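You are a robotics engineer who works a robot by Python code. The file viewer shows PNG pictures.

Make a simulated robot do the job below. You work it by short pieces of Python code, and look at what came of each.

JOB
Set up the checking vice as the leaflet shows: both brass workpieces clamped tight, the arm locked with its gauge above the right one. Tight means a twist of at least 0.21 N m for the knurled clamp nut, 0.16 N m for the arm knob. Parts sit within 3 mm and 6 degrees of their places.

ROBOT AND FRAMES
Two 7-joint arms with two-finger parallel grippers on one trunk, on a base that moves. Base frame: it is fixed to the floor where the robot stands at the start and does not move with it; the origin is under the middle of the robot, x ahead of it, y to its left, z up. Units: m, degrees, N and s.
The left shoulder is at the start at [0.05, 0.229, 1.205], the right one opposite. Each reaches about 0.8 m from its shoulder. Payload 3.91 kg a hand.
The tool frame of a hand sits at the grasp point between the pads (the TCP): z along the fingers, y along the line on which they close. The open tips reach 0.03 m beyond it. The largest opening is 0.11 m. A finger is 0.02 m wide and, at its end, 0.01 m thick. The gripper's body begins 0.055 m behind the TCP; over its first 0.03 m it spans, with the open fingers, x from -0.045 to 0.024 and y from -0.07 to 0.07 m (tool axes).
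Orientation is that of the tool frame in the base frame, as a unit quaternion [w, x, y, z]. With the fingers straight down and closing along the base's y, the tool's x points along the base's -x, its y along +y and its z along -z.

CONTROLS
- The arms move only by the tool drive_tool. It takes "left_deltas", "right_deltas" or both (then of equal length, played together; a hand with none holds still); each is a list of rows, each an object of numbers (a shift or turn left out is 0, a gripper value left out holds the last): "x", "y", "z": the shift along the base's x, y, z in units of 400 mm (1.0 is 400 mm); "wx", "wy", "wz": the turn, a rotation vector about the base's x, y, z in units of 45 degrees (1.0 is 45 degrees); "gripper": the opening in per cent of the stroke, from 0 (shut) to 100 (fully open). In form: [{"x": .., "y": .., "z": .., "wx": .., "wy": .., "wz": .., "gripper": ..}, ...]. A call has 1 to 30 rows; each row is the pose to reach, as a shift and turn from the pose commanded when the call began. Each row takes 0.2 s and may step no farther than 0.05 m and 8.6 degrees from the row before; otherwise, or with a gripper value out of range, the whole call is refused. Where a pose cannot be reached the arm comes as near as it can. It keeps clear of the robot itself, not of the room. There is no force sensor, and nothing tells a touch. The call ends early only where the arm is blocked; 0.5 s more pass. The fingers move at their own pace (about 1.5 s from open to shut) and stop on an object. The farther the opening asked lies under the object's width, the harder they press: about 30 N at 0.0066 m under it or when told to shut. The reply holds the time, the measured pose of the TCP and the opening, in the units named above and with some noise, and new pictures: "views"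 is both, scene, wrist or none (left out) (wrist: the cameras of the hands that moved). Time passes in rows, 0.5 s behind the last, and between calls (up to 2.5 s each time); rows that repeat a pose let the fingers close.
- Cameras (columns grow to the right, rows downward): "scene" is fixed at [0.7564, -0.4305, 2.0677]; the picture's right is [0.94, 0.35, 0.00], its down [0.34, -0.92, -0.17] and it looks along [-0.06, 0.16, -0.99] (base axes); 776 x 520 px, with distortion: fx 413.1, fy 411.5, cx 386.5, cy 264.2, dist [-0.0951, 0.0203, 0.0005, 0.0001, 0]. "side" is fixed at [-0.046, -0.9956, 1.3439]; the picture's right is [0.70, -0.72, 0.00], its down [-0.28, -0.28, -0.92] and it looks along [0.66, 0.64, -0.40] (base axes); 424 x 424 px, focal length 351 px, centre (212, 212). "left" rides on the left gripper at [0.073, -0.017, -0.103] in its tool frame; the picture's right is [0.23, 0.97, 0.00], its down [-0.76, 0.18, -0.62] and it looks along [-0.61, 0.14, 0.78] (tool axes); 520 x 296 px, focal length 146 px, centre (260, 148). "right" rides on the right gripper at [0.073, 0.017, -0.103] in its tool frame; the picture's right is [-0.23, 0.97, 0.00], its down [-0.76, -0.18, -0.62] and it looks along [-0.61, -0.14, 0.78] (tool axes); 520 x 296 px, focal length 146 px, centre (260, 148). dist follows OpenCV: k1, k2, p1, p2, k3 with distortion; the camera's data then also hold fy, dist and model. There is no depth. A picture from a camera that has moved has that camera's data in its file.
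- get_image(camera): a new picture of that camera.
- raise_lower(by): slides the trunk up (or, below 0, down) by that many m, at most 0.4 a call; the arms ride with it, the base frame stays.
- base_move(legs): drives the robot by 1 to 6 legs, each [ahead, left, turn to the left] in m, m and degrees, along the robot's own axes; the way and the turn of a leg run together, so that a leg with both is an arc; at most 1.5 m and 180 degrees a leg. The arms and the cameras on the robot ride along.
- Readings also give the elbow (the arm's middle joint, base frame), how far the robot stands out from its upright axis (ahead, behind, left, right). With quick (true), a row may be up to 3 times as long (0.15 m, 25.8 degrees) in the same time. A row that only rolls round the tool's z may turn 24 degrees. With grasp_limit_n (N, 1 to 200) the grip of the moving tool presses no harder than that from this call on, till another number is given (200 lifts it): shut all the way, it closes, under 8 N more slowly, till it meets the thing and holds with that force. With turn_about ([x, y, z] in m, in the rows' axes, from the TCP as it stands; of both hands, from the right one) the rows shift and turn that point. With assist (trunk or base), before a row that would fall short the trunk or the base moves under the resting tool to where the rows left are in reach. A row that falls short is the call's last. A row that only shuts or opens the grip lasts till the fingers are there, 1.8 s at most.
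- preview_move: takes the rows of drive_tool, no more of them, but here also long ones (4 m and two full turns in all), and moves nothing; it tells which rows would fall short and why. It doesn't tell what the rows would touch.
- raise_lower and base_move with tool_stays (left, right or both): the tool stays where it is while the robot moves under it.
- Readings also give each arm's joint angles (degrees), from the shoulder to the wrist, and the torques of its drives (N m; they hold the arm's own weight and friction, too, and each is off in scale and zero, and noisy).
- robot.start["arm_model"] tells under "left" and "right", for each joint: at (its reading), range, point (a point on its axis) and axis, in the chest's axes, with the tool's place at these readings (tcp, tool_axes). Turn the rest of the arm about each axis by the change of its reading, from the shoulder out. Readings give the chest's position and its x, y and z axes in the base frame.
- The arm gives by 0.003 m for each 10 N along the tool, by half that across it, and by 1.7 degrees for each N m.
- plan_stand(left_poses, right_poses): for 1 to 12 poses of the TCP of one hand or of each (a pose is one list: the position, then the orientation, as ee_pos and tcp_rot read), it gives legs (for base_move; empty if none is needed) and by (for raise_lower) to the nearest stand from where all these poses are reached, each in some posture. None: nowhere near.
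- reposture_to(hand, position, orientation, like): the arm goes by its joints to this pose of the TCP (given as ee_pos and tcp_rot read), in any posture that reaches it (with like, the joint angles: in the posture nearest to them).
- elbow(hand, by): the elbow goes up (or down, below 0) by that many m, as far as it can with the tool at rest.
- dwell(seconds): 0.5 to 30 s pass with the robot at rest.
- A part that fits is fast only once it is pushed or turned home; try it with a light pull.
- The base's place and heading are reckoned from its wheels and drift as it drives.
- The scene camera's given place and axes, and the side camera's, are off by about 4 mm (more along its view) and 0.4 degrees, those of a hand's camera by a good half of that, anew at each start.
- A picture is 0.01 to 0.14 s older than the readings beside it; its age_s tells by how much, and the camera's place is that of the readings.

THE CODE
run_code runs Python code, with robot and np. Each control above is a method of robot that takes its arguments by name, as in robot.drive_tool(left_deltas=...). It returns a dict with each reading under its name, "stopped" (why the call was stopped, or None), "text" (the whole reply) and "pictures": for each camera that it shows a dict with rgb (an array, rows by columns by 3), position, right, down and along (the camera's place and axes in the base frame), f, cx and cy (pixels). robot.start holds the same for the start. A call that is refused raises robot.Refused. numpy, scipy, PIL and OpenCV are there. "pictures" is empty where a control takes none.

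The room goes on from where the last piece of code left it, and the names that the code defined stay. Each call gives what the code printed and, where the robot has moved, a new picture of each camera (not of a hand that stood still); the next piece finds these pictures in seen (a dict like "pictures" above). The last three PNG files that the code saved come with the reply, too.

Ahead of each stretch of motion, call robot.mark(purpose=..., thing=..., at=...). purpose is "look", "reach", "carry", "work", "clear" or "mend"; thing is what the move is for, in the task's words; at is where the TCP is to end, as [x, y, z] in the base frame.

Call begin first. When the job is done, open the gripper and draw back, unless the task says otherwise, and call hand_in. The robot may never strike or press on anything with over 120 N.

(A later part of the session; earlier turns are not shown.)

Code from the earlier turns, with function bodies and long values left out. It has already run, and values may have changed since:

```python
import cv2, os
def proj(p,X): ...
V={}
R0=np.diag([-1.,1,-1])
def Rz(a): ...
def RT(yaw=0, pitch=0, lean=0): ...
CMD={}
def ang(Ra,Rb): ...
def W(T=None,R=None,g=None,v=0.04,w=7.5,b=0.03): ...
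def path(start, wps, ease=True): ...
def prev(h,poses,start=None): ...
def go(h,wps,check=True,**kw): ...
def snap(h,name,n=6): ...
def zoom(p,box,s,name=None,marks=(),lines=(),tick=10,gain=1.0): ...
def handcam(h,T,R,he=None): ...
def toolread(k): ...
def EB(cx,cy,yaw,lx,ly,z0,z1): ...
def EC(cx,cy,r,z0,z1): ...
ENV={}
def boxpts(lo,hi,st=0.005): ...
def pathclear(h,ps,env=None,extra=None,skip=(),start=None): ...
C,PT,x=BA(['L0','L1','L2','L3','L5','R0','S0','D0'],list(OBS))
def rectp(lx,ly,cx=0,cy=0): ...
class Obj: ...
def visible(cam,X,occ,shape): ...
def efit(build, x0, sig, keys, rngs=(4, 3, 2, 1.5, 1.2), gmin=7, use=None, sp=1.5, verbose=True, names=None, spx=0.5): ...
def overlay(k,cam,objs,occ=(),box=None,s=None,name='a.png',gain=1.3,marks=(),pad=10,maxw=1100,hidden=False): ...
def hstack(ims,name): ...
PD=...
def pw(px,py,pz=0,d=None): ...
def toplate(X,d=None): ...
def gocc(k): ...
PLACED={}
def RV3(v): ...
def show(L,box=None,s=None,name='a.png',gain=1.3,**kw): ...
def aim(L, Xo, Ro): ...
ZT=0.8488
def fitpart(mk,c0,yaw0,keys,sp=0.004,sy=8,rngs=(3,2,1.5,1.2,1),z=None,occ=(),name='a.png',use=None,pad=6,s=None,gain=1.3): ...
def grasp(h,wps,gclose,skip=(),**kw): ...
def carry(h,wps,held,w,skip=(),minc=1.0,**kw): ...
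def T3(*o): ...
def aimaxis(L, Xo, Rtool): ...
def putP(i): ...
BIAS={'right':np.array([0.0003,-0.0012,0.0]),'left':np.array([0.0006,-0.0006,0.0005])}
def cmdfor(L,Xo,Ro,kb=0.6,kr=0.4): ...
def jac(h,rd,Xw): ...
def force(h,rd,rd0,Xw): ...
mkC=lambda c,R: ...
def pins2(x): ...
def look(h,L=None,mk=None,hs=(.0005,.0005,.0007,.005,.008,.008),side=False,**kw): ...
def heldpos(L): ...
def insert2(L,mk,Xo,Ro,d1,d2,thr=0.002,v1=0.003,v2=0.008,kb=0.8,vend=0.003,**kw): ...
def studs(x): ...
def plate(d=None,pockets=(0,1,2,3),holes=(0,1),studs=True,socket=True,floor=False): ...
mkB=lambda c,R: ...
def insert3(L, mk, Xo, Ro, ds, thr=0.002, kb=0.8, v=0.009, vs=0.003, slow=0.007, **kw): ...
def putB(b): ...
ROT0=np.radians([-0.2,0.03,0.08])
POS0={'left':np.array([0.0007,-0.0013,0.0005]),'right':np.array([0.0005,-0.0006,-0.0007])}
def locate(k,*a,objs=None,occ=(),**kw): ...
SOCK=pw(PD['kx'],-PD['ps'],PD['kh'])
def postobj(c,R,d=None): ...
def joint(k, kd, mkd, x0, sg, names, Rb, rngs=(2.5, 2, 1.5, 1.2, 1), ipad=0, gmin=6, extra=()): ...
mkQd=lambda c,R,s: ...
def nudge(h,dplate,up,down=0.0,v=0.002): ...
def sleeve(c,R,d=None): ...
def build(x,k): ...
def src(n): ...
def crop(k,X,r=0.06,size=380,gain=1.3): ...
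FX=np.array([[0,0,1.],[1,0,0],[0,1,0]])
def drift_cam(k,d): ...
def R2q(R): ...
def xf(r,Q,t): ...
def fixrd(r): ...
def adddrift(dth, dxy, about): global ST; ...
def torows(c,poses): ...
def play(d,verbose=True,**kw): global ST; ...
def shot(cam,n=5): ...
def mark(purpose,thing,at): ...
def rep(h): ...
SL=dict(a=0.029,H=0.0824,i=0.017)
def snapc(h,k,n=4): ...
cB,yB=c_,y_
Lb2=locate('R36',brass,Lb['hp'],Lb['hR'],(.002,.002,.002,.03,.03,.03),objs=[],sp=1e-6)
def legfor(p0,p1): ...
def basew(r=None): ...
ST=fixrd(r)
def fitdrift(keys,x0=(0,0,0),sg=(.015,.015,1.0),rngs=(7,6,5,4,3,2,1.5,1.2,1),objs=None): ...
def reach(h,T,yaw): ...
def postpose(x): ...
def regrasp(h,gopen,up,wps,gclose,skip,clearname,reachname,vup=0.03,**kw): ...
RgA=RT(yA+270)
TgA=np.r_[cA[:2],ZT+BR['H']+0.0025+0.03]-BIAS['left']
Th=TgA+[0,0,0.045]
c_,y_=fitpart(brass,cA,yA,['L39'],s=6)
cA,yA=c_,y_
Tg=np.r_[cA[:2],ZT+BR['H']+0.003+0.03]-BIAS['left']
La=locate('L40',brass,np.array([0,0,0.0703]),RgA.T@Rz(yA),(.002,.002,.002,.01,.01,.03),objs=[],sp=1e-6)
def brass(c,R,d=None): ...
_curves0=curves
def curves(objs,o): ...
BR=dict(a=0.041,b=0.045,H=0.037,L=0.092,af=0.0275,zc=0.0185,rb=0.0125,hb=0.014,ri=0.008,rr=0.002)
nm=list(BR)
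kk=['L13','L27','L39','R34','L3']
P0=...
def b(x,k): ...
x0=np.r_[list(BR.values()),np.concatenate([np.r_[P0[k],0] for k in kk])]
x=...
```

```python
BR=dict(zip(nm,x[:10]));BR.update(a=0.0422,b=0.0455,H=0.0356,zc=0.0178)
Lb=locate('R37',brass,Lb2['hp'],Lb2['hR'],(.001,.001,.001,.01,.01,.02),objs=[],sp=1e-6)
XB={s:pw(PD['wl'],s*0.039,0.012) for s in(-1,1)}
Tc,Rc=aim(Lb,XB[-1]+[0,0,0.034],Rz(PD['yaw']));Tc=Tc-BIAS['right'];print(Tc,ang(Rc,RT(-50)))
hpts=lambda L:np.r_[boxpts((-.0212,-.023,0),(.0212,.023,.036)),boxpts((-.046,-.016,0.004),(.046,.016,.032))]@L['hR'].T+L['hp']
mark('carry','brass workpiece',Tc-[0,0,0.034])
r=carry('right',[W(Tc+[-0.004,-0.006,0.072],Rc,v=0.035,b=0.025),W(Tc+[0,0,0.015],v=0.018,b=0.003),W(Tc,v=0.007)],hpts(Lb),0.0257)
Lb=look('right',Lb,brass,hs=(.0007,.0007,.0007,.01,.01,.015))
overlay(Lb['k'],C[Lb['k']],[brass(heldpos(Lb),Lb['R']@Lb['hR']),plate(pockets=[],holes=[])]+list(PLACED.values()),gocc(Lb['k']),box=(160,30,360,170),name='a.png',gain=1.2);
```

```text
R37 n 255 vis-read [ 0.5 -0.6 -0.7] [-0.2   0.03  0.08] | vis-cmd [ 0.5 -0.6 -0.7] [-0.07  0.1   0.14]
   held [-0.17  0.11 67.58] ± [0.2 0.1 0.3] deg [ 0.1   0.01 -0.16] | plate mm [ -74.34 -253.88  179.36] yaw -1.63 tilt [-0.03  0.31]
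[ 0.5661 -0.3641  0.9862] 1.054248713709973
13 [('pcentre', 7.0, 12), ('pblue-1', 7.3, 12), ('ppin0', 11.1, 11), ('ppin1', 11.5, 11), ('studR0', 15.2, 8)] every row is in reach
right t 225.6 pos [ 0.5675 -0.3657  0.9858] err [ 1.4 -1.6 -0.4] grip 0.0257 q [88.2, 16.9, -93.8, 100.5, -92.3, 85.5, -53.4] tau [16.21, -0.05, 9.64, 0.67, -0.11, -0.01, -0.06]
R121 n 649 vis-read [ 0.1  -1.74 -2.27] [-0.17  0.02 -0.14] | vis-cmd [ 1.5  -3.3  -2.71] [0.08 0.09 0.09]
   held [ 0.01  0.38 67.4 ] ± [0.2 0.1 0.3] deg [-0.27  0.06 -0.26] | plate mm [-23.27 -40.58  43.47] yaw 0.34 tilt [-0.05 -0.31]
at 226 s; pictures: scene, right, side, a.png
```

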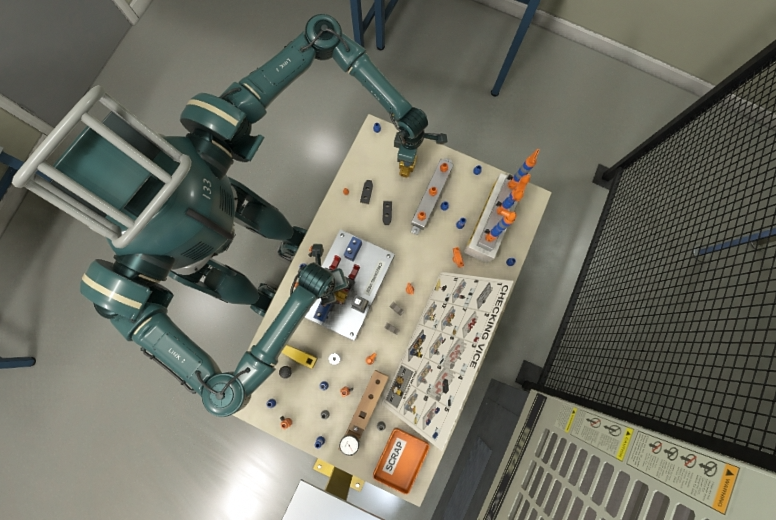

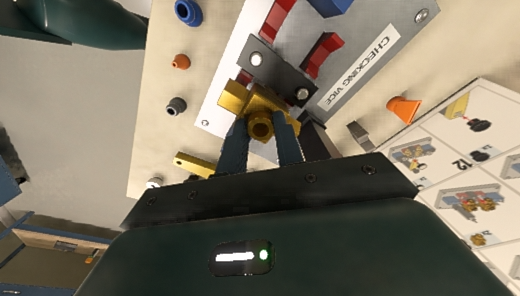

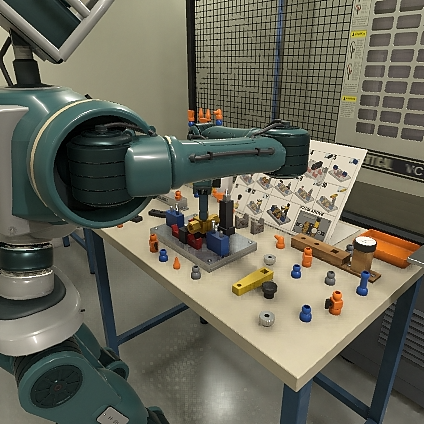

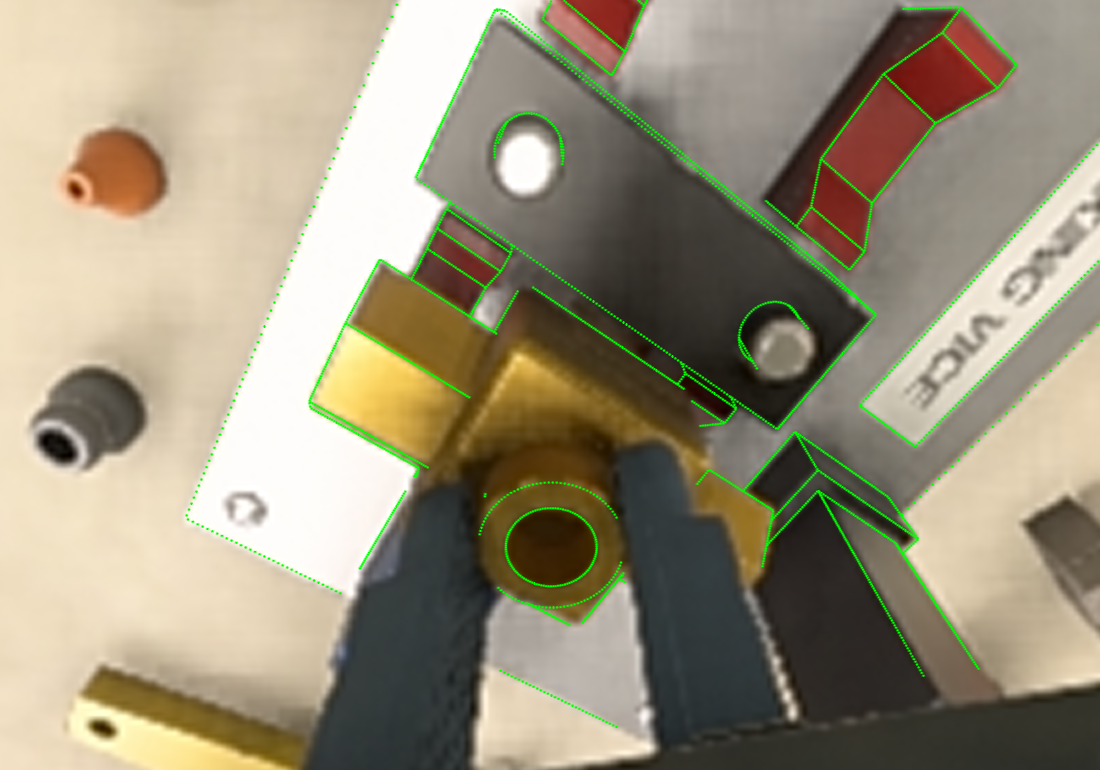

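```python
Xo=pw(PD['wl'],-0.0392,0.039);rd0=ST
Tc,Rc=cmdfor(Lb,Xo,Rz(PD['yaw']),kb=0.85)
go('right',[W([Tc[0],Tc[1],Tc[2]+0.002],Rc,v=0.003,w=2,b=0),W(Tc-[0,0,0.014],v=0.004)],check=False)
Lb=look('right',Lb,brass,hs=(.0007,.0007,.0007,.01,.01,.015));print(force('right',ST,rd0,Xo)[0].round(1))
e=toplate(heldpos(Lb));F=force('right',ST,rd0,Xo)[0]
if e[2]<0.0275 and abs(F[2])<4:
    d=Rz(PD['yaw'])@np.r_[0.7*(PD['wl']-e[0]),0.7*(-0.039-e[1]),0];T1=CMD['right'][0]+d
    go('right',[W(T1-[0,0,0.004],v=0.004,b=0.001),W(T1-[0,0,e[2]-0.012+0.003],v=0.003)],check=False)
    Lb=look('right',Lb,brass,hs=(.0007,.0007,.0007,.01,.01,.015));print(force('right',ST,rd0,Xo)[0].round(1))
overlay(Lb['k'],C[Lb['k']],[brass(heldpos(Lb),Lb['R']@Lb['hR']),plate(pockets=[],holes=[])]+list(PLACED.values()),gocc(Lb['k']),box=(160,30,360,170),name='a.png',gain=1.2);
```

```text
right t 227.4 pos [ 0.5651 -0.3637  0.9654] err [-0.1 -1.1 -2. ] grip 0.0257 q [86.3, 16.4, -95.2, 100.2, -94.4, 83.9, -52.4] tau [15.79, -0.95, 9.34, 0.16, -0.04, 0.05, -0.09]
R122 n 641 vis-read [ 0.28 -1.15 -1.03] [-0.15  0.01 -0.02] | vis-cmd [ 0.19 -2.27 -3.  ] [ 0.31 -0.02 -0.17]
   held [-0.03  0.41 67.26] ± [0.2 0.2 0.3] deg [-0.01 -0.    0.17] | plate mm [-25.71 -38.27  24.45] yaw -0.38 tilt [-0.04 -0.28]
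[0.3 0.  0.9]
right t 228.9 pos [ 0.5661 -0.3636  0.9539] err [ 0.2 -0.4  2. ] grip 0.0257 q [85.3, 16.1, -96.0, 99.3, -95.5, 83.0, -52.9] tau [13.73, -1.1, 7.97, 0.13, -0.23, -0.04, -0.09]
R123 n 645 vis-read [ 1.18 -1.46 -0.62] [-0.12 -0.   -0.06] | vis-cmd [ 1.36 -1.89  1.37] [ 0.25 -0.04 -0.17]
   held [ 0.39  0.54 67.57] ± [0.2 0.2 0.3] deg [-0.25  0.7   0.2 ] | plate mm [-23.97 -37.98  13.06] yaw -0.58 tilt [ 0.26 -0.9 ]
[-0.5 -0.3  6.3]
at 229 s; pictures: scene, right, side, a.png
```

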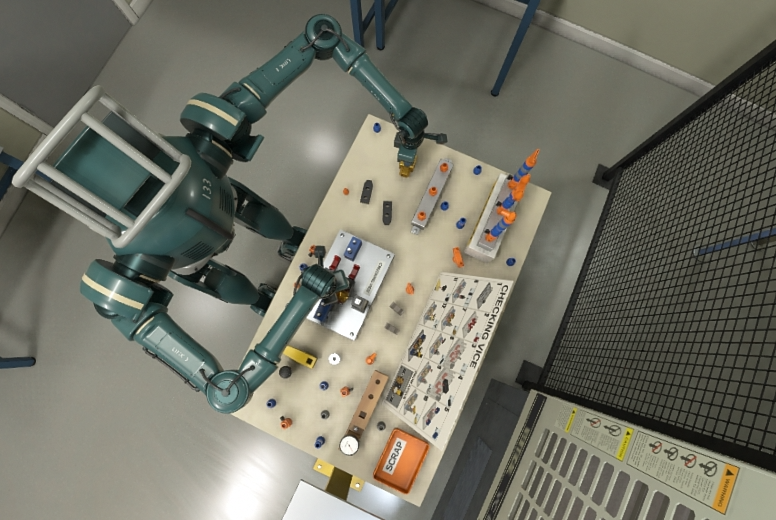

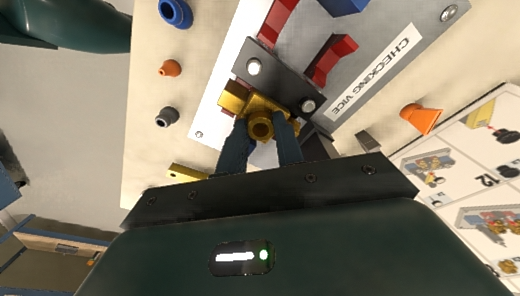

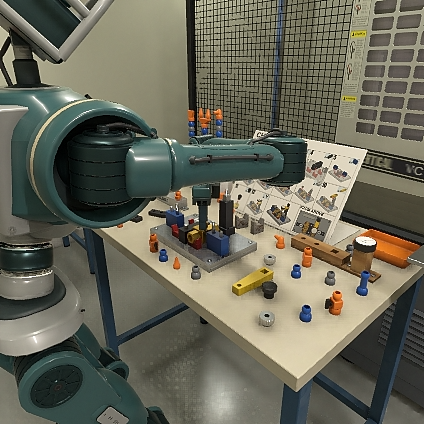

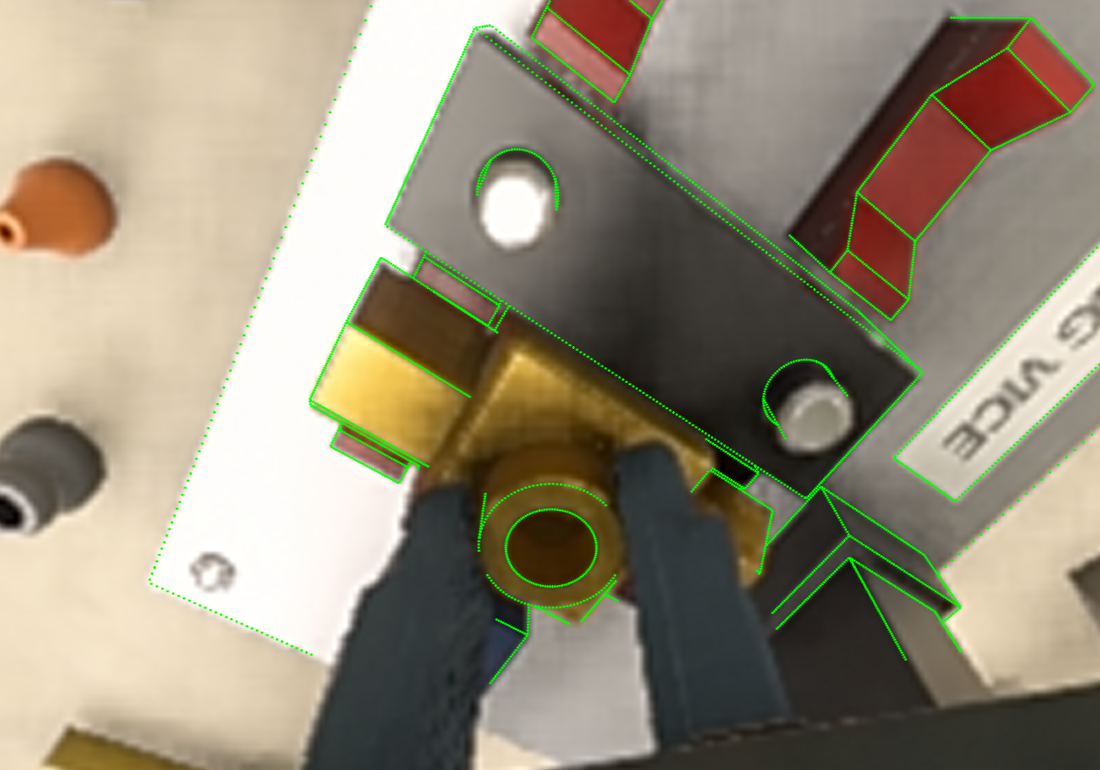

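```python
def seenby(X,dmax=0.3,n=8):
    out=[]
    for k in V:
        if V[k].get('cam') not in('left','right') or 'rd' not in V[k]: continue
        if k not in C:
            T,R=toolread(k);C[k]=handcam(V[k]['cam'],T+POS0[V[k]['cam']],RV3(ROT0)@R)
        X=np.array(X,float);d=X-C[k]['position'];dz=d@C[k]['along']
        if dz<0.03 or np.linalg.norm(d)>dmax: continue
        if not visible(C[k],X[None],gocc(k),V[k]['rgb'].shape)[0]: continue
        uv=proj(C[k],X[None])[0]
        if 12<uv[0]<508 and 12<uv[1]<280: out.append((round(float(dz),3),k))
    return sorted(out)[:n]
def crop(k,X,r=0.03,size=300,gain=1.2):
    X=np.array(X,float);uv=proj(C[k],X[None])[0];d=(X-C[k]['position'])@C[k]['along'];rp=int(max(8,r/d*C[k].get('f',412)));H,Wd=V[k]['rgb'].shape[:2]
    box=(max(int(uv[0])-rp,0),max(int(uv[1])-rp,0),min(int(uv[0])+rp,Wd),min(int(uv[1])+rp,H))
    a=zoom(V[k],box,size/(2*rp),None,gain=gain);cv2.putText(a,k,(5,22),0,0.7,(255,0,0),2);return a
def sheet(X,name,r=0.03,n=5,dmax=0.35,size=300,gain=1.2):
    s=seenby(X,dmax,n);print(s);hstack([crop(k,X,r,size,gain) for _,k in s],name)
sheet([0.637,-0.543,0.862],'a.png');sheet([0.441,-0.675,0.862],'b.png');sheet(pw(PD['wl'],0.083,0.07),'c.png',r=0.025)
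```

```text
[(0.136, 'R3'), (0.146, 'L106'), (0.161, 'R13'), (0.169, 'L10'), (0.17, 'L8')]
[]
Traceback (most recent call last):
  File "code126", line 20, in <module>
    sheet([0.637,-0.543,0.862],'a.png');sheet([0.441,-0.675,0.862],'b.png');sheet(pw(PD['wl'],0.083,0.07),'c.png',r=0.025)
                                        ~~~~~^^^^^^^^^^^^^^^^^^^^^^^^^^^^^^
  File "code126", line 19, in sheet
    s=seenby(X,dmax,n);print(s);hstack([crop(k,X,r,size,gain) for _,k in s],name)
                                ~~~~~~^^^^^^^^^^^^^^^^^^^^^^^^^^^^^^^^^^^^^^^^^^^
  File "code27", line 141, in hstack
    H=max(i.shape[0] for i in ims);Image.fromarray(np.hstack([np.pad(i,((0,H-i.shape[0]),(0,6),(0,0))) for i in ims])).save(name)
ValueError: max() iterable argument is empty
at 229 s; pictures: a.png
```

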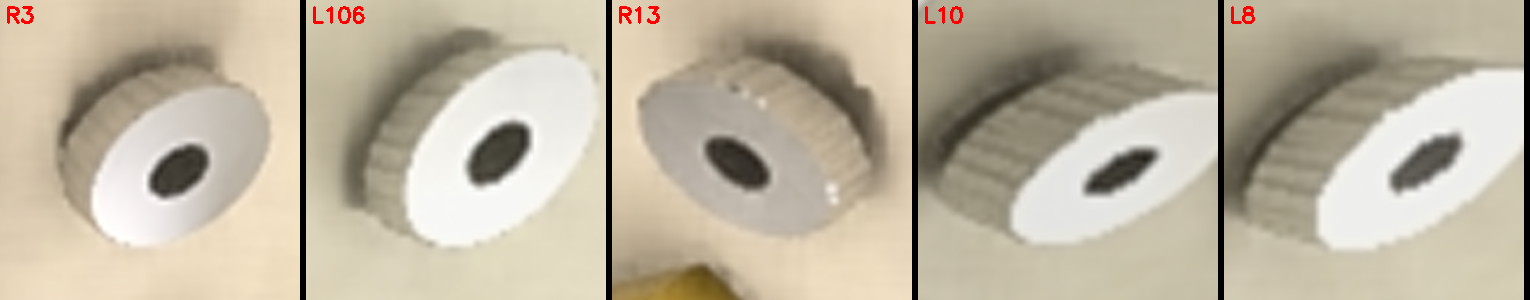

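```python
sheet(pw(PD['wl'],0.083,0.07),'a.png',r=0.025,size=380,n=4);sheet(pw(PD['wl'],-0.083,0.07),'b.png',r=0.025,size=380,n=4)
snap('side','D41',8);C['D41']=C['D0']
hstack([crop('D41',X,0.035,380) for X in ([0.637,-0.543,0.862],[0.441,-0.675,0.862],[0.5195,-0.625,0.865],[0.7595,-0.7343,0.91])],'c.png')
```

```text
[(0.064, 'R16'), (0.074, 'R15'), (0.078, 'L15'), (0.081, 'R14')]
[(0.062, 'L102'), (0.07, 'R5'), (0.087, 'R4'), (0.098, 'L101')]
at 229 s; pictures: a.png, b.png, c.png
```

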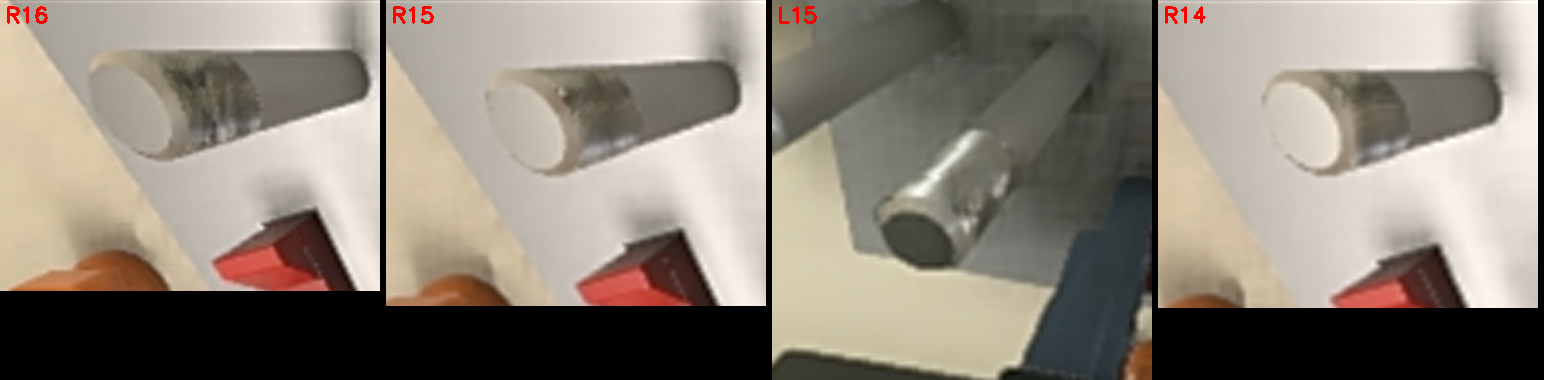

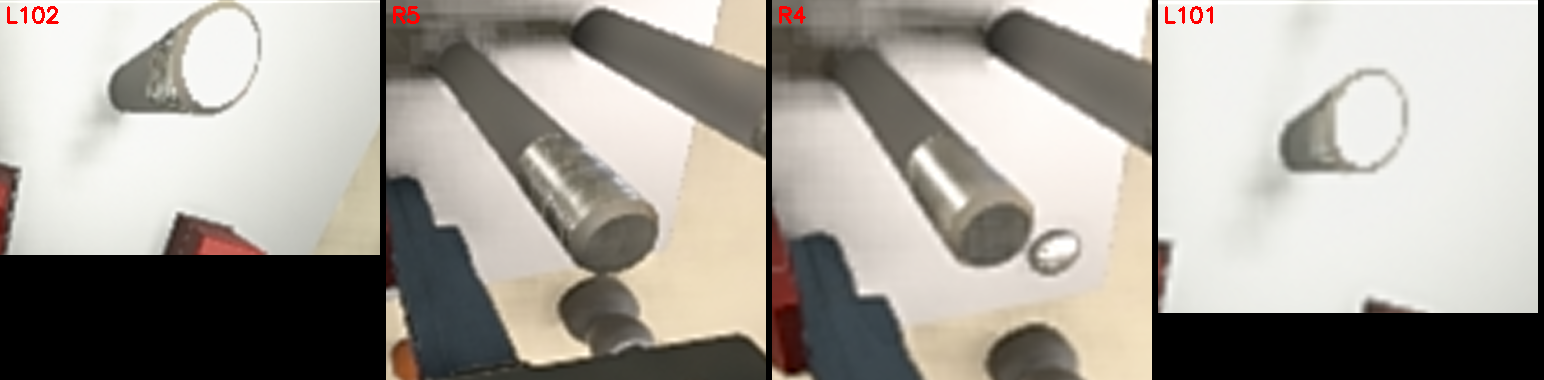

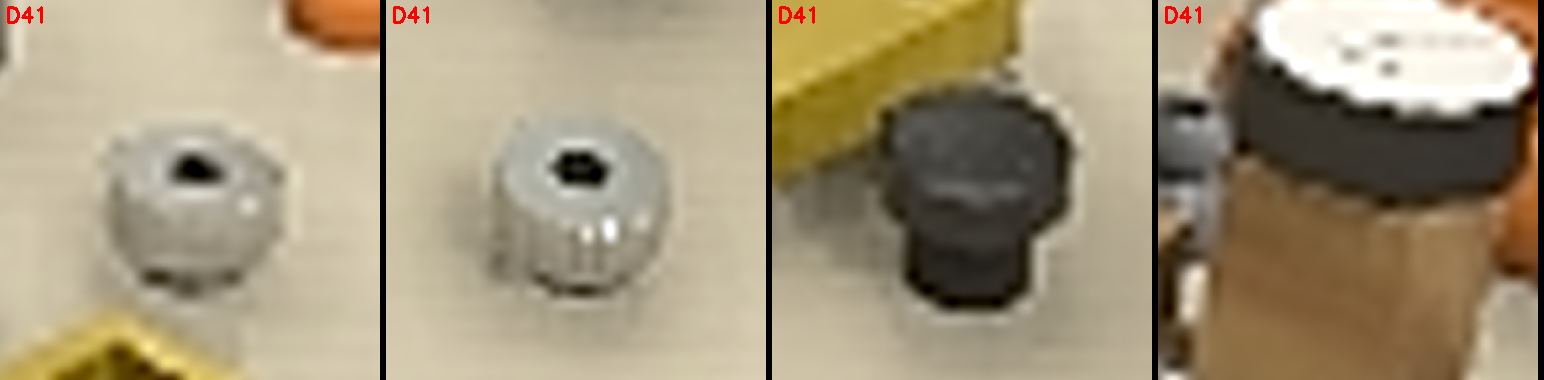

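```python
NU=dict(r=0.016,H=0.021,hc=0.006,rc=0.011,ri=0.005)
def nut(c,R,d=None):
    d=d or NU;o=Obj(c,R);o.cyl(0,0,d['rc'],0,d['hc'],e='bv');o.cyl(0,0,d['r'],d['hc'],d['H']);o.bore(0,0,d['ri'],d['hc'],d['H']);return o
def multifit(mk,d0,c0,keys,yaw0=None,sd=0.002,sc=0.0008,rngs=(3,2.5,2,1.5,1.2,1),name='a.png',occ=(),sdd={},z=None,use=None,gain=1.2,maxw=300):
    nm=list(d0);n=len(nm);z=ZT if z is None else z
    def b(x,k):
        i=keys.index(k);cam=dict(C[k]);cam['position']=cam['position']+x[3+n+3*i:6+n+3*i]
        return cam,[mk(np.array([x[0],x[1],z]),x[2],dict(zip(nm,x[3:3+n])))],gocc(k)+list(occ)
    x=efit(b,np.r_[c0[:2],yaw0 or 0,list(d0.values()),np.zeros(3*len(keys))],[.003,.003,0 if yaw0 is None else 4]+[sdd.get(k,sd) for k in nm]+[sc]*3*len(keys),keys,rngs=rngs,verbose=False,sp=1,use=use)
    d=dict(zip(nm,map(float,x[3:3+n])));print(x[:3].round(4),{k:'%.4f±%.4f'%(d[k],s) for k,s in zip(nm,efit.sd[3:3+n])},{k:len(v[1]) for k,v in efit.D.items()})
    hstack([overlay(k,*b(x,k),name=None,maxw=maxw,gain=gain,pad=5) for k in keys if k in efit.D],name);return np.array([x[0],x[1],z]),x[2],d
cN2,_,NU=multifit(nut,NU,[0.638,-0.5445],['R3','L106','R13','L10','D41','S0'])
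KN=dict(r=0.018,H=0.032,hc=0.019,rc=0.011)
def knob(c,R,d=None):
    d=d or KN;o=Obj(c,R);o.cyl(0,0,d['rc'],0,d['hc'],e='bv');o.cyl(0,0,d['r'],d['hc'],d['H']);return o
sheet([0.5195,-0.625,0.865],'b.png',r=0.035,dmax=0.4)
cN1,_,_=multifit(nut,NU,[0.441,-0.675],['D41','S0'],sd=0.0001,name='c.png')
```

```text
[ 0.6372 -0.5437  0.    ] {'r': '0.0155±0.0000', 'H': '0.0206±0.0003', 'hc': '0.0076±0.0003', 'rc': '0.0093±0.0003', 'ri': '0.0050±0.0000'} {'R3': 210, 'L106': 199, 'R13': 178, 'L10': 207, 'D41': 85, 'S0': 63}
[(0.17, 'R7'), (0.207, 'L15'), (0.224, 'L106'), (0.235, 'R13'), (0.24, 'R18')]
[ 0.441  -0.6757  0.    ] {'r': '0.0155±0.0001', 'H': '0.0206±0.0001', 'hc': '0.0076±0.0001', 'rc': '0.0093±0.0001', 'ri': '0.0050±0.0001'} {'D41': 106, 'S0': 64}
at 229 s; pictures: a.png, b.png, c.png
```

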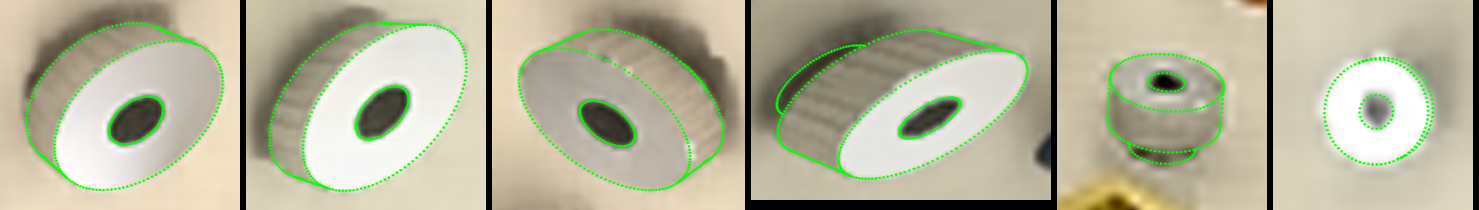

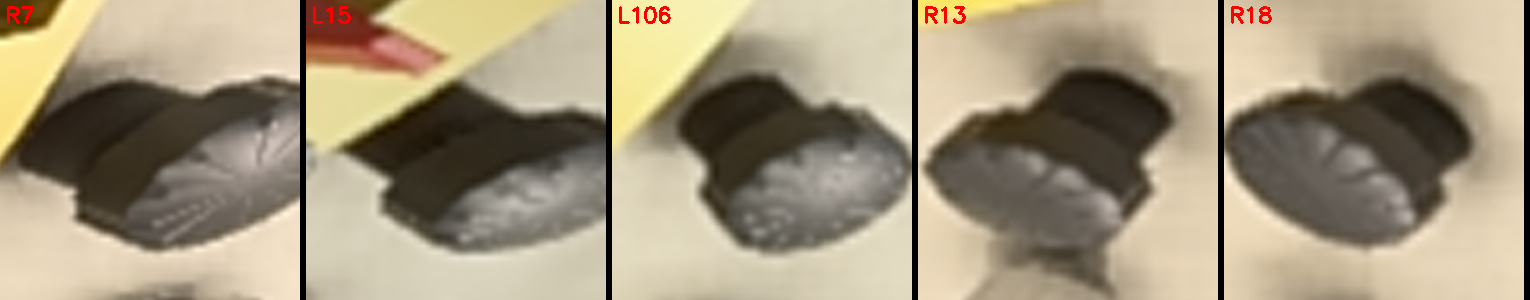

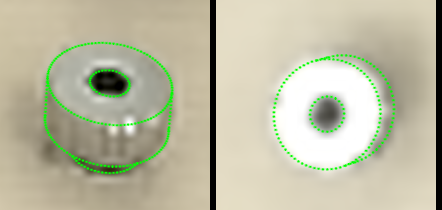

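```python
def envbrass(s):
    X=XB[s];ENV['pbrass%d'%s]=EB(X[0],X[1],PD['yaw'],0.043,0.046,X[2],X[2]+0.0356);ENV['phex%d'%s]=EB(X[0],X[1],PD['yaw'],0.092,0.032,X[2],X[2]+0.0316);ENV['pboss%d'%s]=EC(X[0],X[1],0.0126,X[2],X[2]+0.0518)
    PLACED['brass%d'%s]=brass(X,PD['yaw'])
RgN=RT(12);TgN=np.r_[cN1[:2],ZT+0.009+0.03]-BIAS['right'];Th=TgN+[0,0,0.04]
r=regrasp('right',42,0.085,[W(Th+[0.008,0.025,0.04],RgN,v=0.042,b=0.04),W(Th,v=0.02)],None,(),'brass workpiece','knurled clamp nut')
envbrass(-1)
snapc('right','R42')
c_,_=fitpart(lambda c,y:nut(c,0),cN1,0,['R42'],sy=1e-6,s=8);print(ST['right_elbow'])
```

```text
16 [('pblue-1', 6.2, 0), ('ppin1', 9.5, 0), ('pcentre', 14.2, 0), ('studR0', 18.0, 0), ('V3', 23.0, 0)] every row is in reach
right t 233.8 pos [ 0.4417 -0.6786  0.9243] err [ 1.  -4.1 -3.5] grip 0.046 q [78.1, 82.1, -97.7, 129.5, -103.7, 76.2, -148.9] tau [6.25, 1.43, 5.84, 1.23, -0.12, 0.07, -0.06]
fit {'R42': (153, 0.19)}
  x 0.44016±9.4e-05, y -0.67544±8.5e-05, yaw 0±1e-06
[np.float64(0.21725192490445933), np.float64(-0.8621560552425306), np.float64(1.192)]
at 234 s; pictures: scene, right, side, a.png
```

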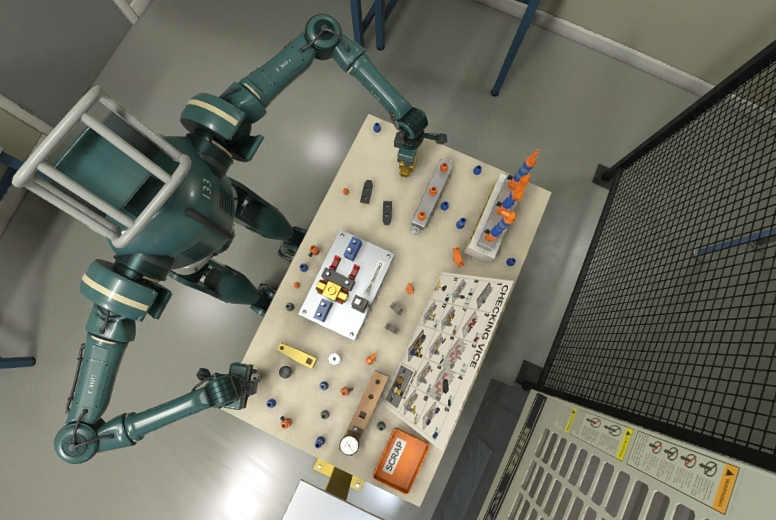

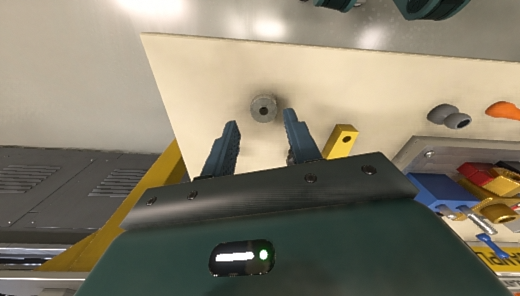

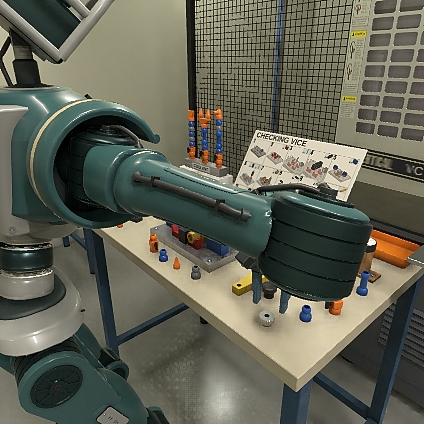

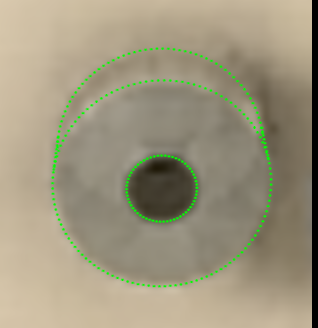

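```python
cN1=c_;TgN=np.r_[cN1[:2],ZT+0.009+0.03]-BIAS['right']
r=grasp('right',[W(TgN+[0,0,0.014],RgN,v=0.012,b=0.003),W(TgN,v=0.005)],18,skip=('nut1',))
snapc('right','R43')
Ln=locate('R43',nut,np.array([0,0,0.039]),R0.T,(.002,.002,.002,.01,.01,1e-6),objs=[],sp=1e-6)
show(Ln,name='b.png',maxw=600)
ENV.pop('brassA',None)
La=locate('L40',brass,La['hp'],RgA.T@Rz(yA),(.001,.001,.001,.005,.005,.02),objs=[],sp=1e-6)
Tc,Rc=aim(La,XB[1]+[0,0,0.034],Rz(PD['yaw']+180));Tc=Tc-BIAS['left']+[0,0,0.002];print(Tc,ang(Rc,RT(85)))
mark('carry','brass workpiece',Tc-[0,0,0.036]);T0=CMD['left'][0].copy()
r=carry('left',[W(T0+[0,0,0.012],v=0.006,b=0.004),W(T0+[0,-0.01,0.10],v=0.022,b=0.04),W(Tc+[0.002,0.008,0.068],Rc,v=0.035,w=7.5,b=0.022),W(Tc+[0,0,0.015],v=0.016,b=0.003),W(Tc,v=0.006)],hpts(La),0.026)
La=look('left',La,brass,hs=(.0007,.0007,.0007,.01,.01,.015))
def ov(L,mk,box=(160,30,360,170),name='a.png',gain=1.2,**kw): return overlay(L['k'],C[L['k']],([mk(heldpos(L),L['R']@L['hR'])] if mk else [])+[plate(pockets=[],holes=[])]+list(PLACED.values()),gocc(L['k']),box=box,name=name,gain=gain,**kw)
ov(La,brass);
```

```text
6 [('cupR2', 42.5, 5), ('knob', 59.9, 1), ('arm', 61.5, 5), ('valveR2', 89.6, 5), ('cupR1', 157.8, 5)] every row is in reach
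right t 235.8 pos [ 0.441  -0.6733  0.8871] err [ 1.2  0.9 -0.7] grip 0.0311 q [73.2, 79.7, -100.4, 127.2, -109.2, 70.9, -147.0] tau [6.32, 2.0, 5.6, 1.5, -0.02, 0.11, -0.07]
R43 n 117 vis-read [ 0.5 -0.6 -0.7] [-0.2   0.03  0.08] | vis-cmd [ 1.66  0.32 -1.4 ] [-0.07  0.3   0.09]
   held [-1.82  0.23 38.78] ± [0.4 0.2 0.5] deg [-0.03  0.35 -0.  ] | plate mm [-120.6  -357.13  -25.05] yaw 17.12 tilt [0.64 0.17]
L40 n 237 vis-read [ 0.7 -1.3  0.5] [-0.2   0.03  0.08] | vis-cmd [ 0.13 -1.42 -0.2 ] [-0.09  0.09  0.06]
   held [-0.99 -0.53 70.36] ± [0.2 0.1 0.3] deg [ 0.1   0.07 -0.06] | plate mm [  2.96 424.88 -24.42] yaw -81.19 tilt [ 0.03 -0.01]
[ 0.5723 -0.287   0.9902] 0.1576821838523942
27 [('pblue1', 5.0, 26), ('pcentre', 8.5, 26), ('studL0', 11.8, 22), ('ppin0', 12.9, 25), ('ppin1', 13.5, 25)] every row is in reach
left t 241.7 pos [ 0.5711 -0.286   0.9902] err [-1.2  1.  -0. ] grip 0.026 q [100.7, 28.2, -107.3, 109.8, -85.1, 75.6, -9.6] tau [14.59, -1.3, 7.94, -0.44, -0.1, -0.11, -0.05]
L124 n 617 vis-read [ 0.99 -2.36 -0.78] [-0.18  0.06 -0.02] | vis-cmd [-0.17 -1.39 -0.8 ] [-0.15 -0.01 -0.18]
   held [-1.11 -0.47 70.11] ± [0.2 0.2 0.3] deg [-0.03 -0.04 -0.56] | plate mm [-25.38  38.68  46.64] yaw -179.62 tilt [0.01 0.1 ]
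at 242 s; pictures: scene, right, left, side, b.png, a.png
```

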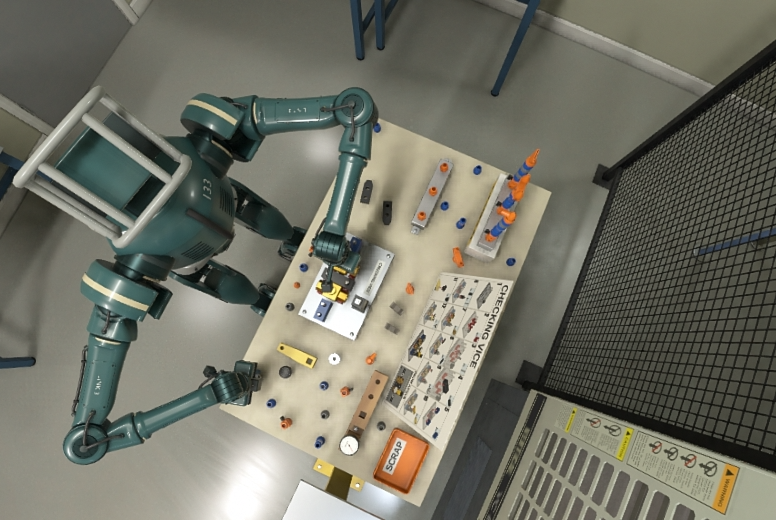

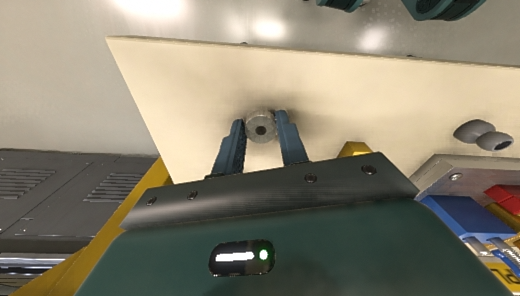

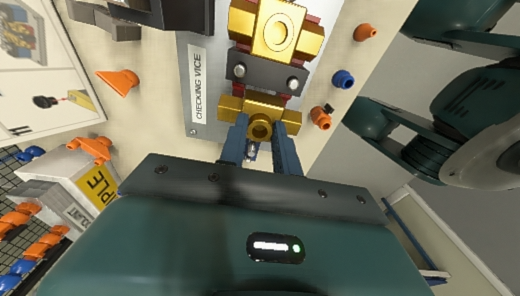

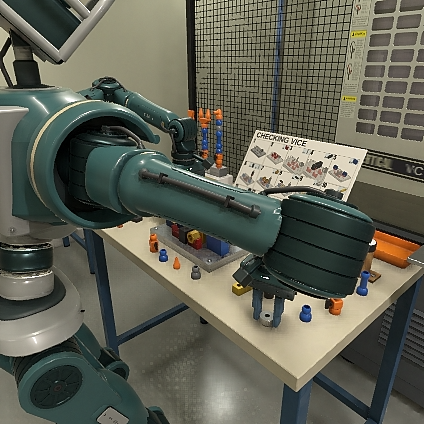

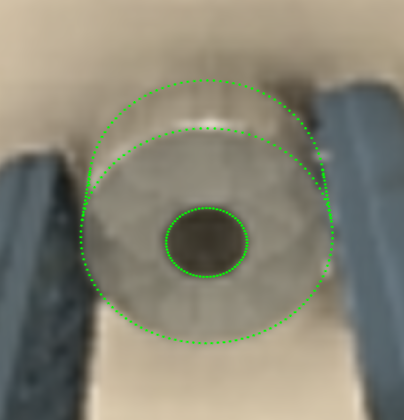

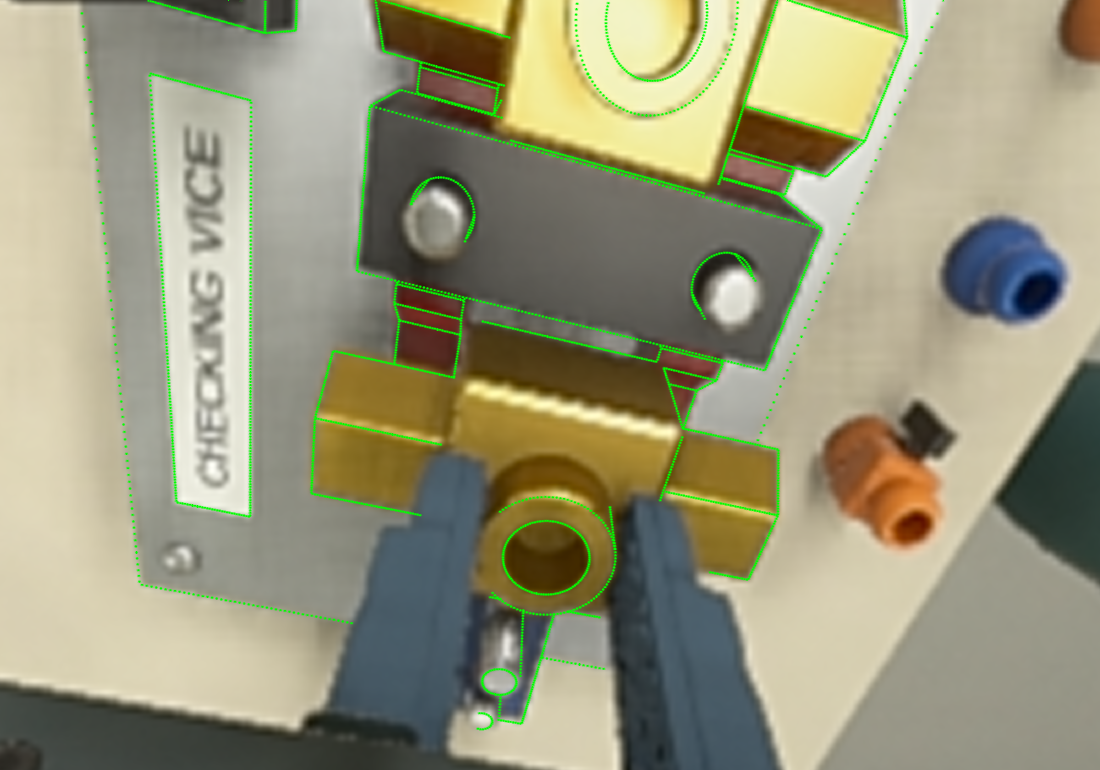

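```python
Xo=pw(PD['wl'],0.0392,0.039);rd0=ST
Tc,Rc=cmdfor(La,Xo,Rz(PD['yaw']+180),kb=0.85)
go('left',[W([Tc[0],Tc[1],Tc[2]+0.002],Rc,v=0.003,w=2,b=0),W(Tc-[0,0,0.014],v=0.004)],check=False)
La=look('left',La,brass,hs=(.0007,.0007,.0007,.01,.01,.015))
e=toplate(heldpos(La));F=force('left',ST,rd0,Xo)[0];print(F.round(1))
if e[2]<0.0275 and abs(F[2])<4:
    d=Rz(PD['yaw'])@np.r_[0.6*(PD['wl']-e[0]),0.6*(0.039-e[1]),0];T1=CMD['left'][0]+d
    go('left',[W(T1-[0,0,0.004],v=0.004,b=0.001),W(T1-[0,0,e[2]-0.012+0.003],v=0.003)],check=False)
    La=look('left',La,brass,hs=(.0007,.0007,.0007,.01,.01,.015));print(force('left',ST,rd0,Xo)[0].round(1))
ov(La,brass)
sheet([0.549,-0.038,0.858],'b.png',r=0.05,n=4,size=380);sheet([0.632,-0.080,0.858],'c.png',r=0.05,n=4,size=380)
```

```text
left t 243.3 pos [ 0.5715 -0.2871  0.9674] err [-1.4 -0.4 -0.9] grip 0.026 q [98.4, 27.6, -108.6, 109.0, -87.6, 73.9, -9.7] tau [14.58, -1.07, 7.7, 0.14, -0.14, -0.2, 0.0]
L125 n 584 vis-read [ 1.36 -2.43  0.73] [-0.19  0.08 -0.02] | vis-cmd [-0.06 -2.85 -0.21] [-0.14 -0.01 -0.24]
   held [-0.88 -0.46 70.02] ± [0.2 0.2 0.3] deg [-0.06  0.17 -0.08] | plate mm [-24.47  37.39  25.45] yaw 179.91 tilt [0.05 0.25]
[-0.1  0.3  0.8]
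left t 244.9 pos [ 0.5735 -0.2877  0.9557] err [ 0.6 -2.   3.8] grip 0.026 q [97.0, 27.3, -109.4, 108.4, -89.1, 73.0, -9.7] tau [11.75, -0.94, 5.75, 0.38, -0.28, -0.4, -0.11]
L126 n 606 vis-read [ 0.21 -0.9   0.16] [-0.17  0.06  0.02] | vis-cmd [ 0.79 -2.87  3.97] [-0.01 -0.05 -0.16]
   held [-0.63 -0.42 69.91] ± [0.2 0.2 0.3] deg [-0.03  0.19 -0.59] | plate mm [-23.71  38.32  13.29] yaw -179.42 tilt [0.04 0.31]
[-0.7  1.   8.7]
[(0.125, 'L24'), (0.145, 'L15'), (0.156, 'L14'), (0.184, 'L110')]
[(0.137, 'L110'), (0.139, 'L10'), (0.154, 'L9'), (0.164, 'L13')]
at 245 s; pictures: scene, left, side, a.png, b.png, c.png
```

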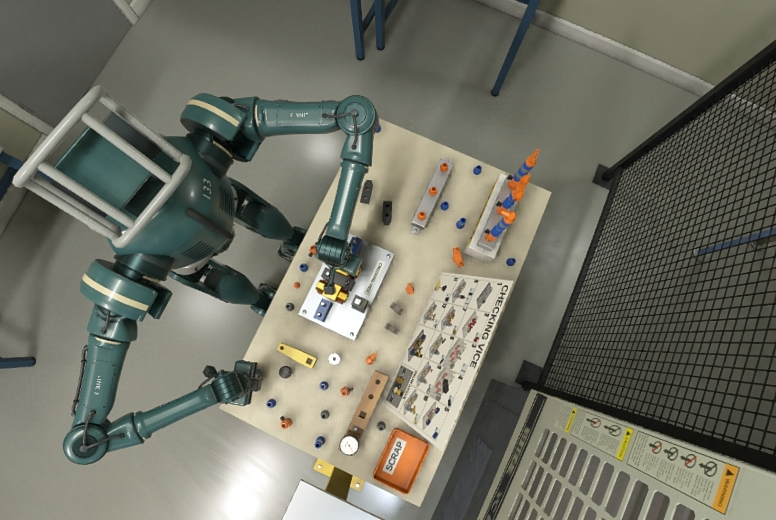

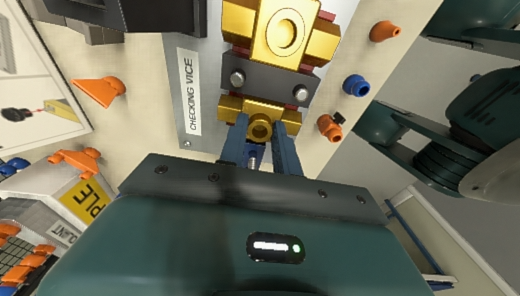

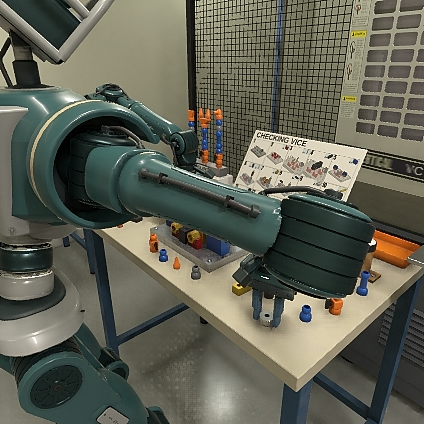

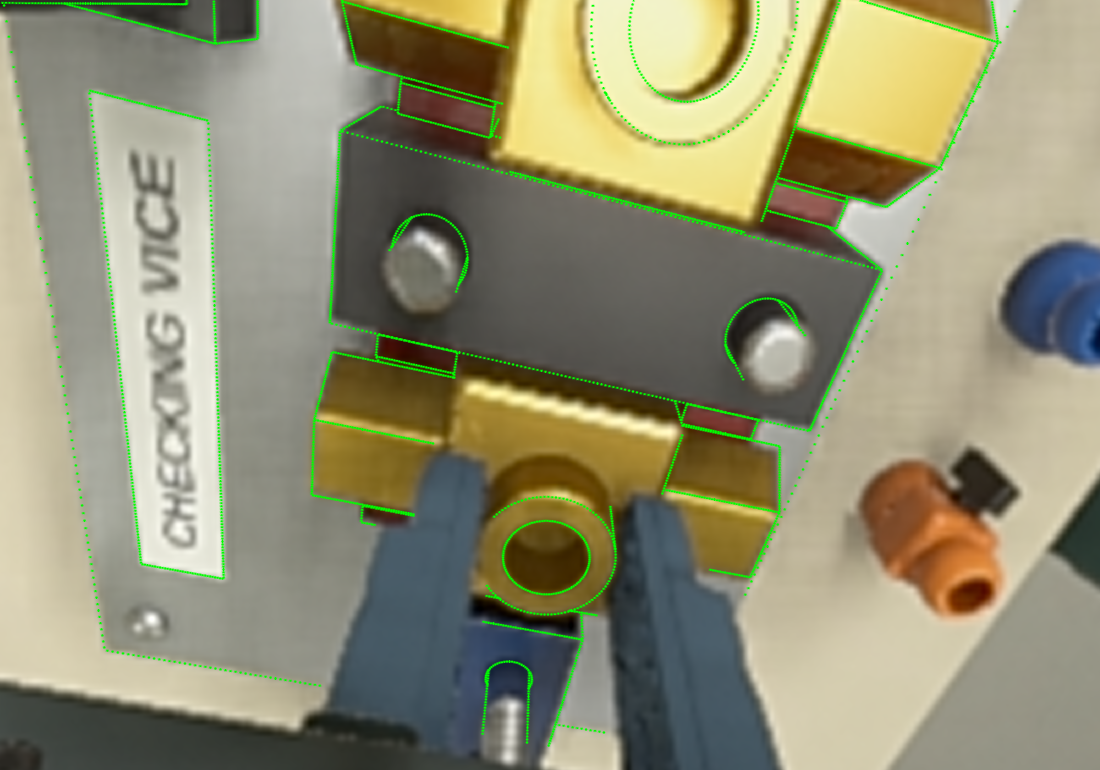

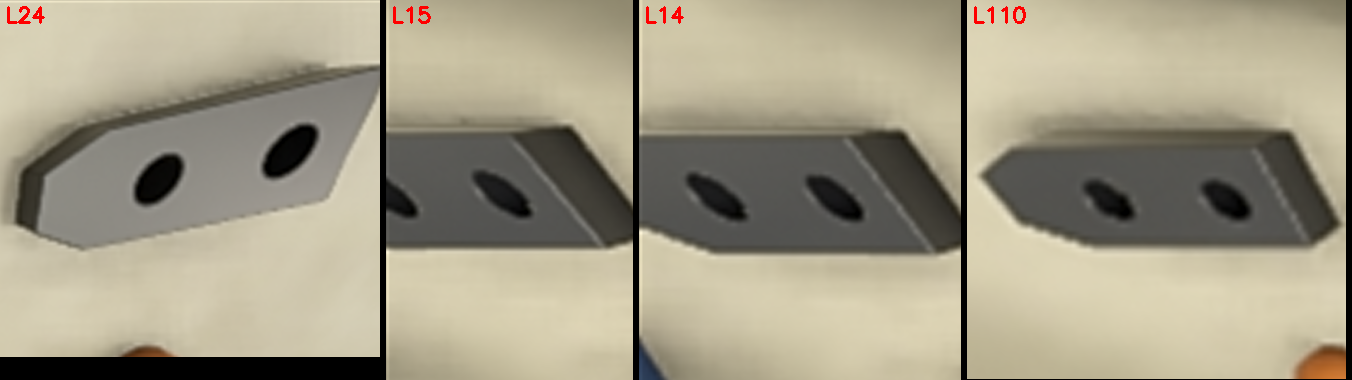

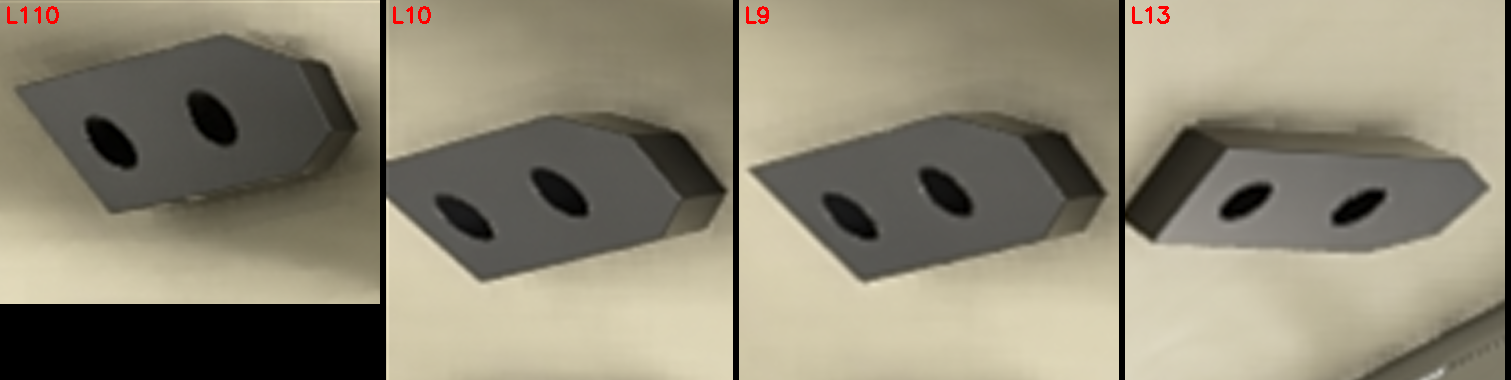

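```python
SP=dict(t=0.030,s=0.027,e=0.044,w=0.028,wt=0.014,H=0.012,p=0.0151,r=0.0053)
def strap(c,R,d=None):
    d=d or SP;o=Obj(c,R);w,wt=d['w']/2,d['wt']/2
    o.prism(np.array([[-d['t'],-w],[d['s'],-w],[d['e'],-wt],[d['e'],wt],[d['s'],w],[-d['t'],w]]),0,d['H'])
    for s in(-1,1): o.bore(s*d['p'],0,d['r'],0,d['H'])
    return o
# start values from the hole centres
print(seenby([0.549,-0.038,0.858],0.3,10),seenby([0.632,-0.080,0.858],0.3,10))
cSA,ySA,dA=multifit(strap,SP,[0.550,-0.045],['L24','L14','L110','S0'],yaw0=100,rngs=(6,5,4,3,2.5,2,1.5,1.2,1),name='a.png',maxw=400)
cSB,ySB,dB=multifit(strap,SP,[0.630,-0.073],['L110','L9','L13','S0'],yaw0=-72,rngs=(6,5,4,3,2.5,2,1.5,1.2,1),name='b.png',maxw=400)
```

```text
[(0.125, 'L24'), (0.145, 'L15'), (0.184, 'L110'), (0.203, 'L13')] [(0.137, 'L110'), (0.139, 'L10'), (0.154, 'L9'), (0.164, 'L13'), (0.182, 'L109'), (0.183, 'L8'), (0.197, 'L108'), (0.205, 'L107'), (0.21, 'L40'), (0.245, 'L39')]
[ 0.5495 -0.0426 98.2822] {'t': '0.0298±0.0001', 's': '0.0299±0.0002', 'e': '0.0436±0.0001', 'w': '0.0276±0.0001', 'wt': '0.0139±0.0002', 'H': '0.0131±0.0001', 'p': '0.0150±0.0001', 'r': '0.0054±0.0000'} {'L24': 492, 'L14': 338, 'L110': 295, 'S0': 99}
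[  0.6286  -0.0734 -72.3028] {'t': '0.0298±0.0001', 's': '0.0301±0.0002', 'e': '0.0439±0.0001', 'w': '0.0279±0.0001', 'wt': '0.0141±0.0002', 'H': '0.0130±0.0001', 'p': '0.0150±0.0001', 'r': '0.0054±0.0000'} {'L110': 401, 'L9': 391, 'L13': 342, 'S0': 93}
at 245 s; pictures: a.png, b.png
```

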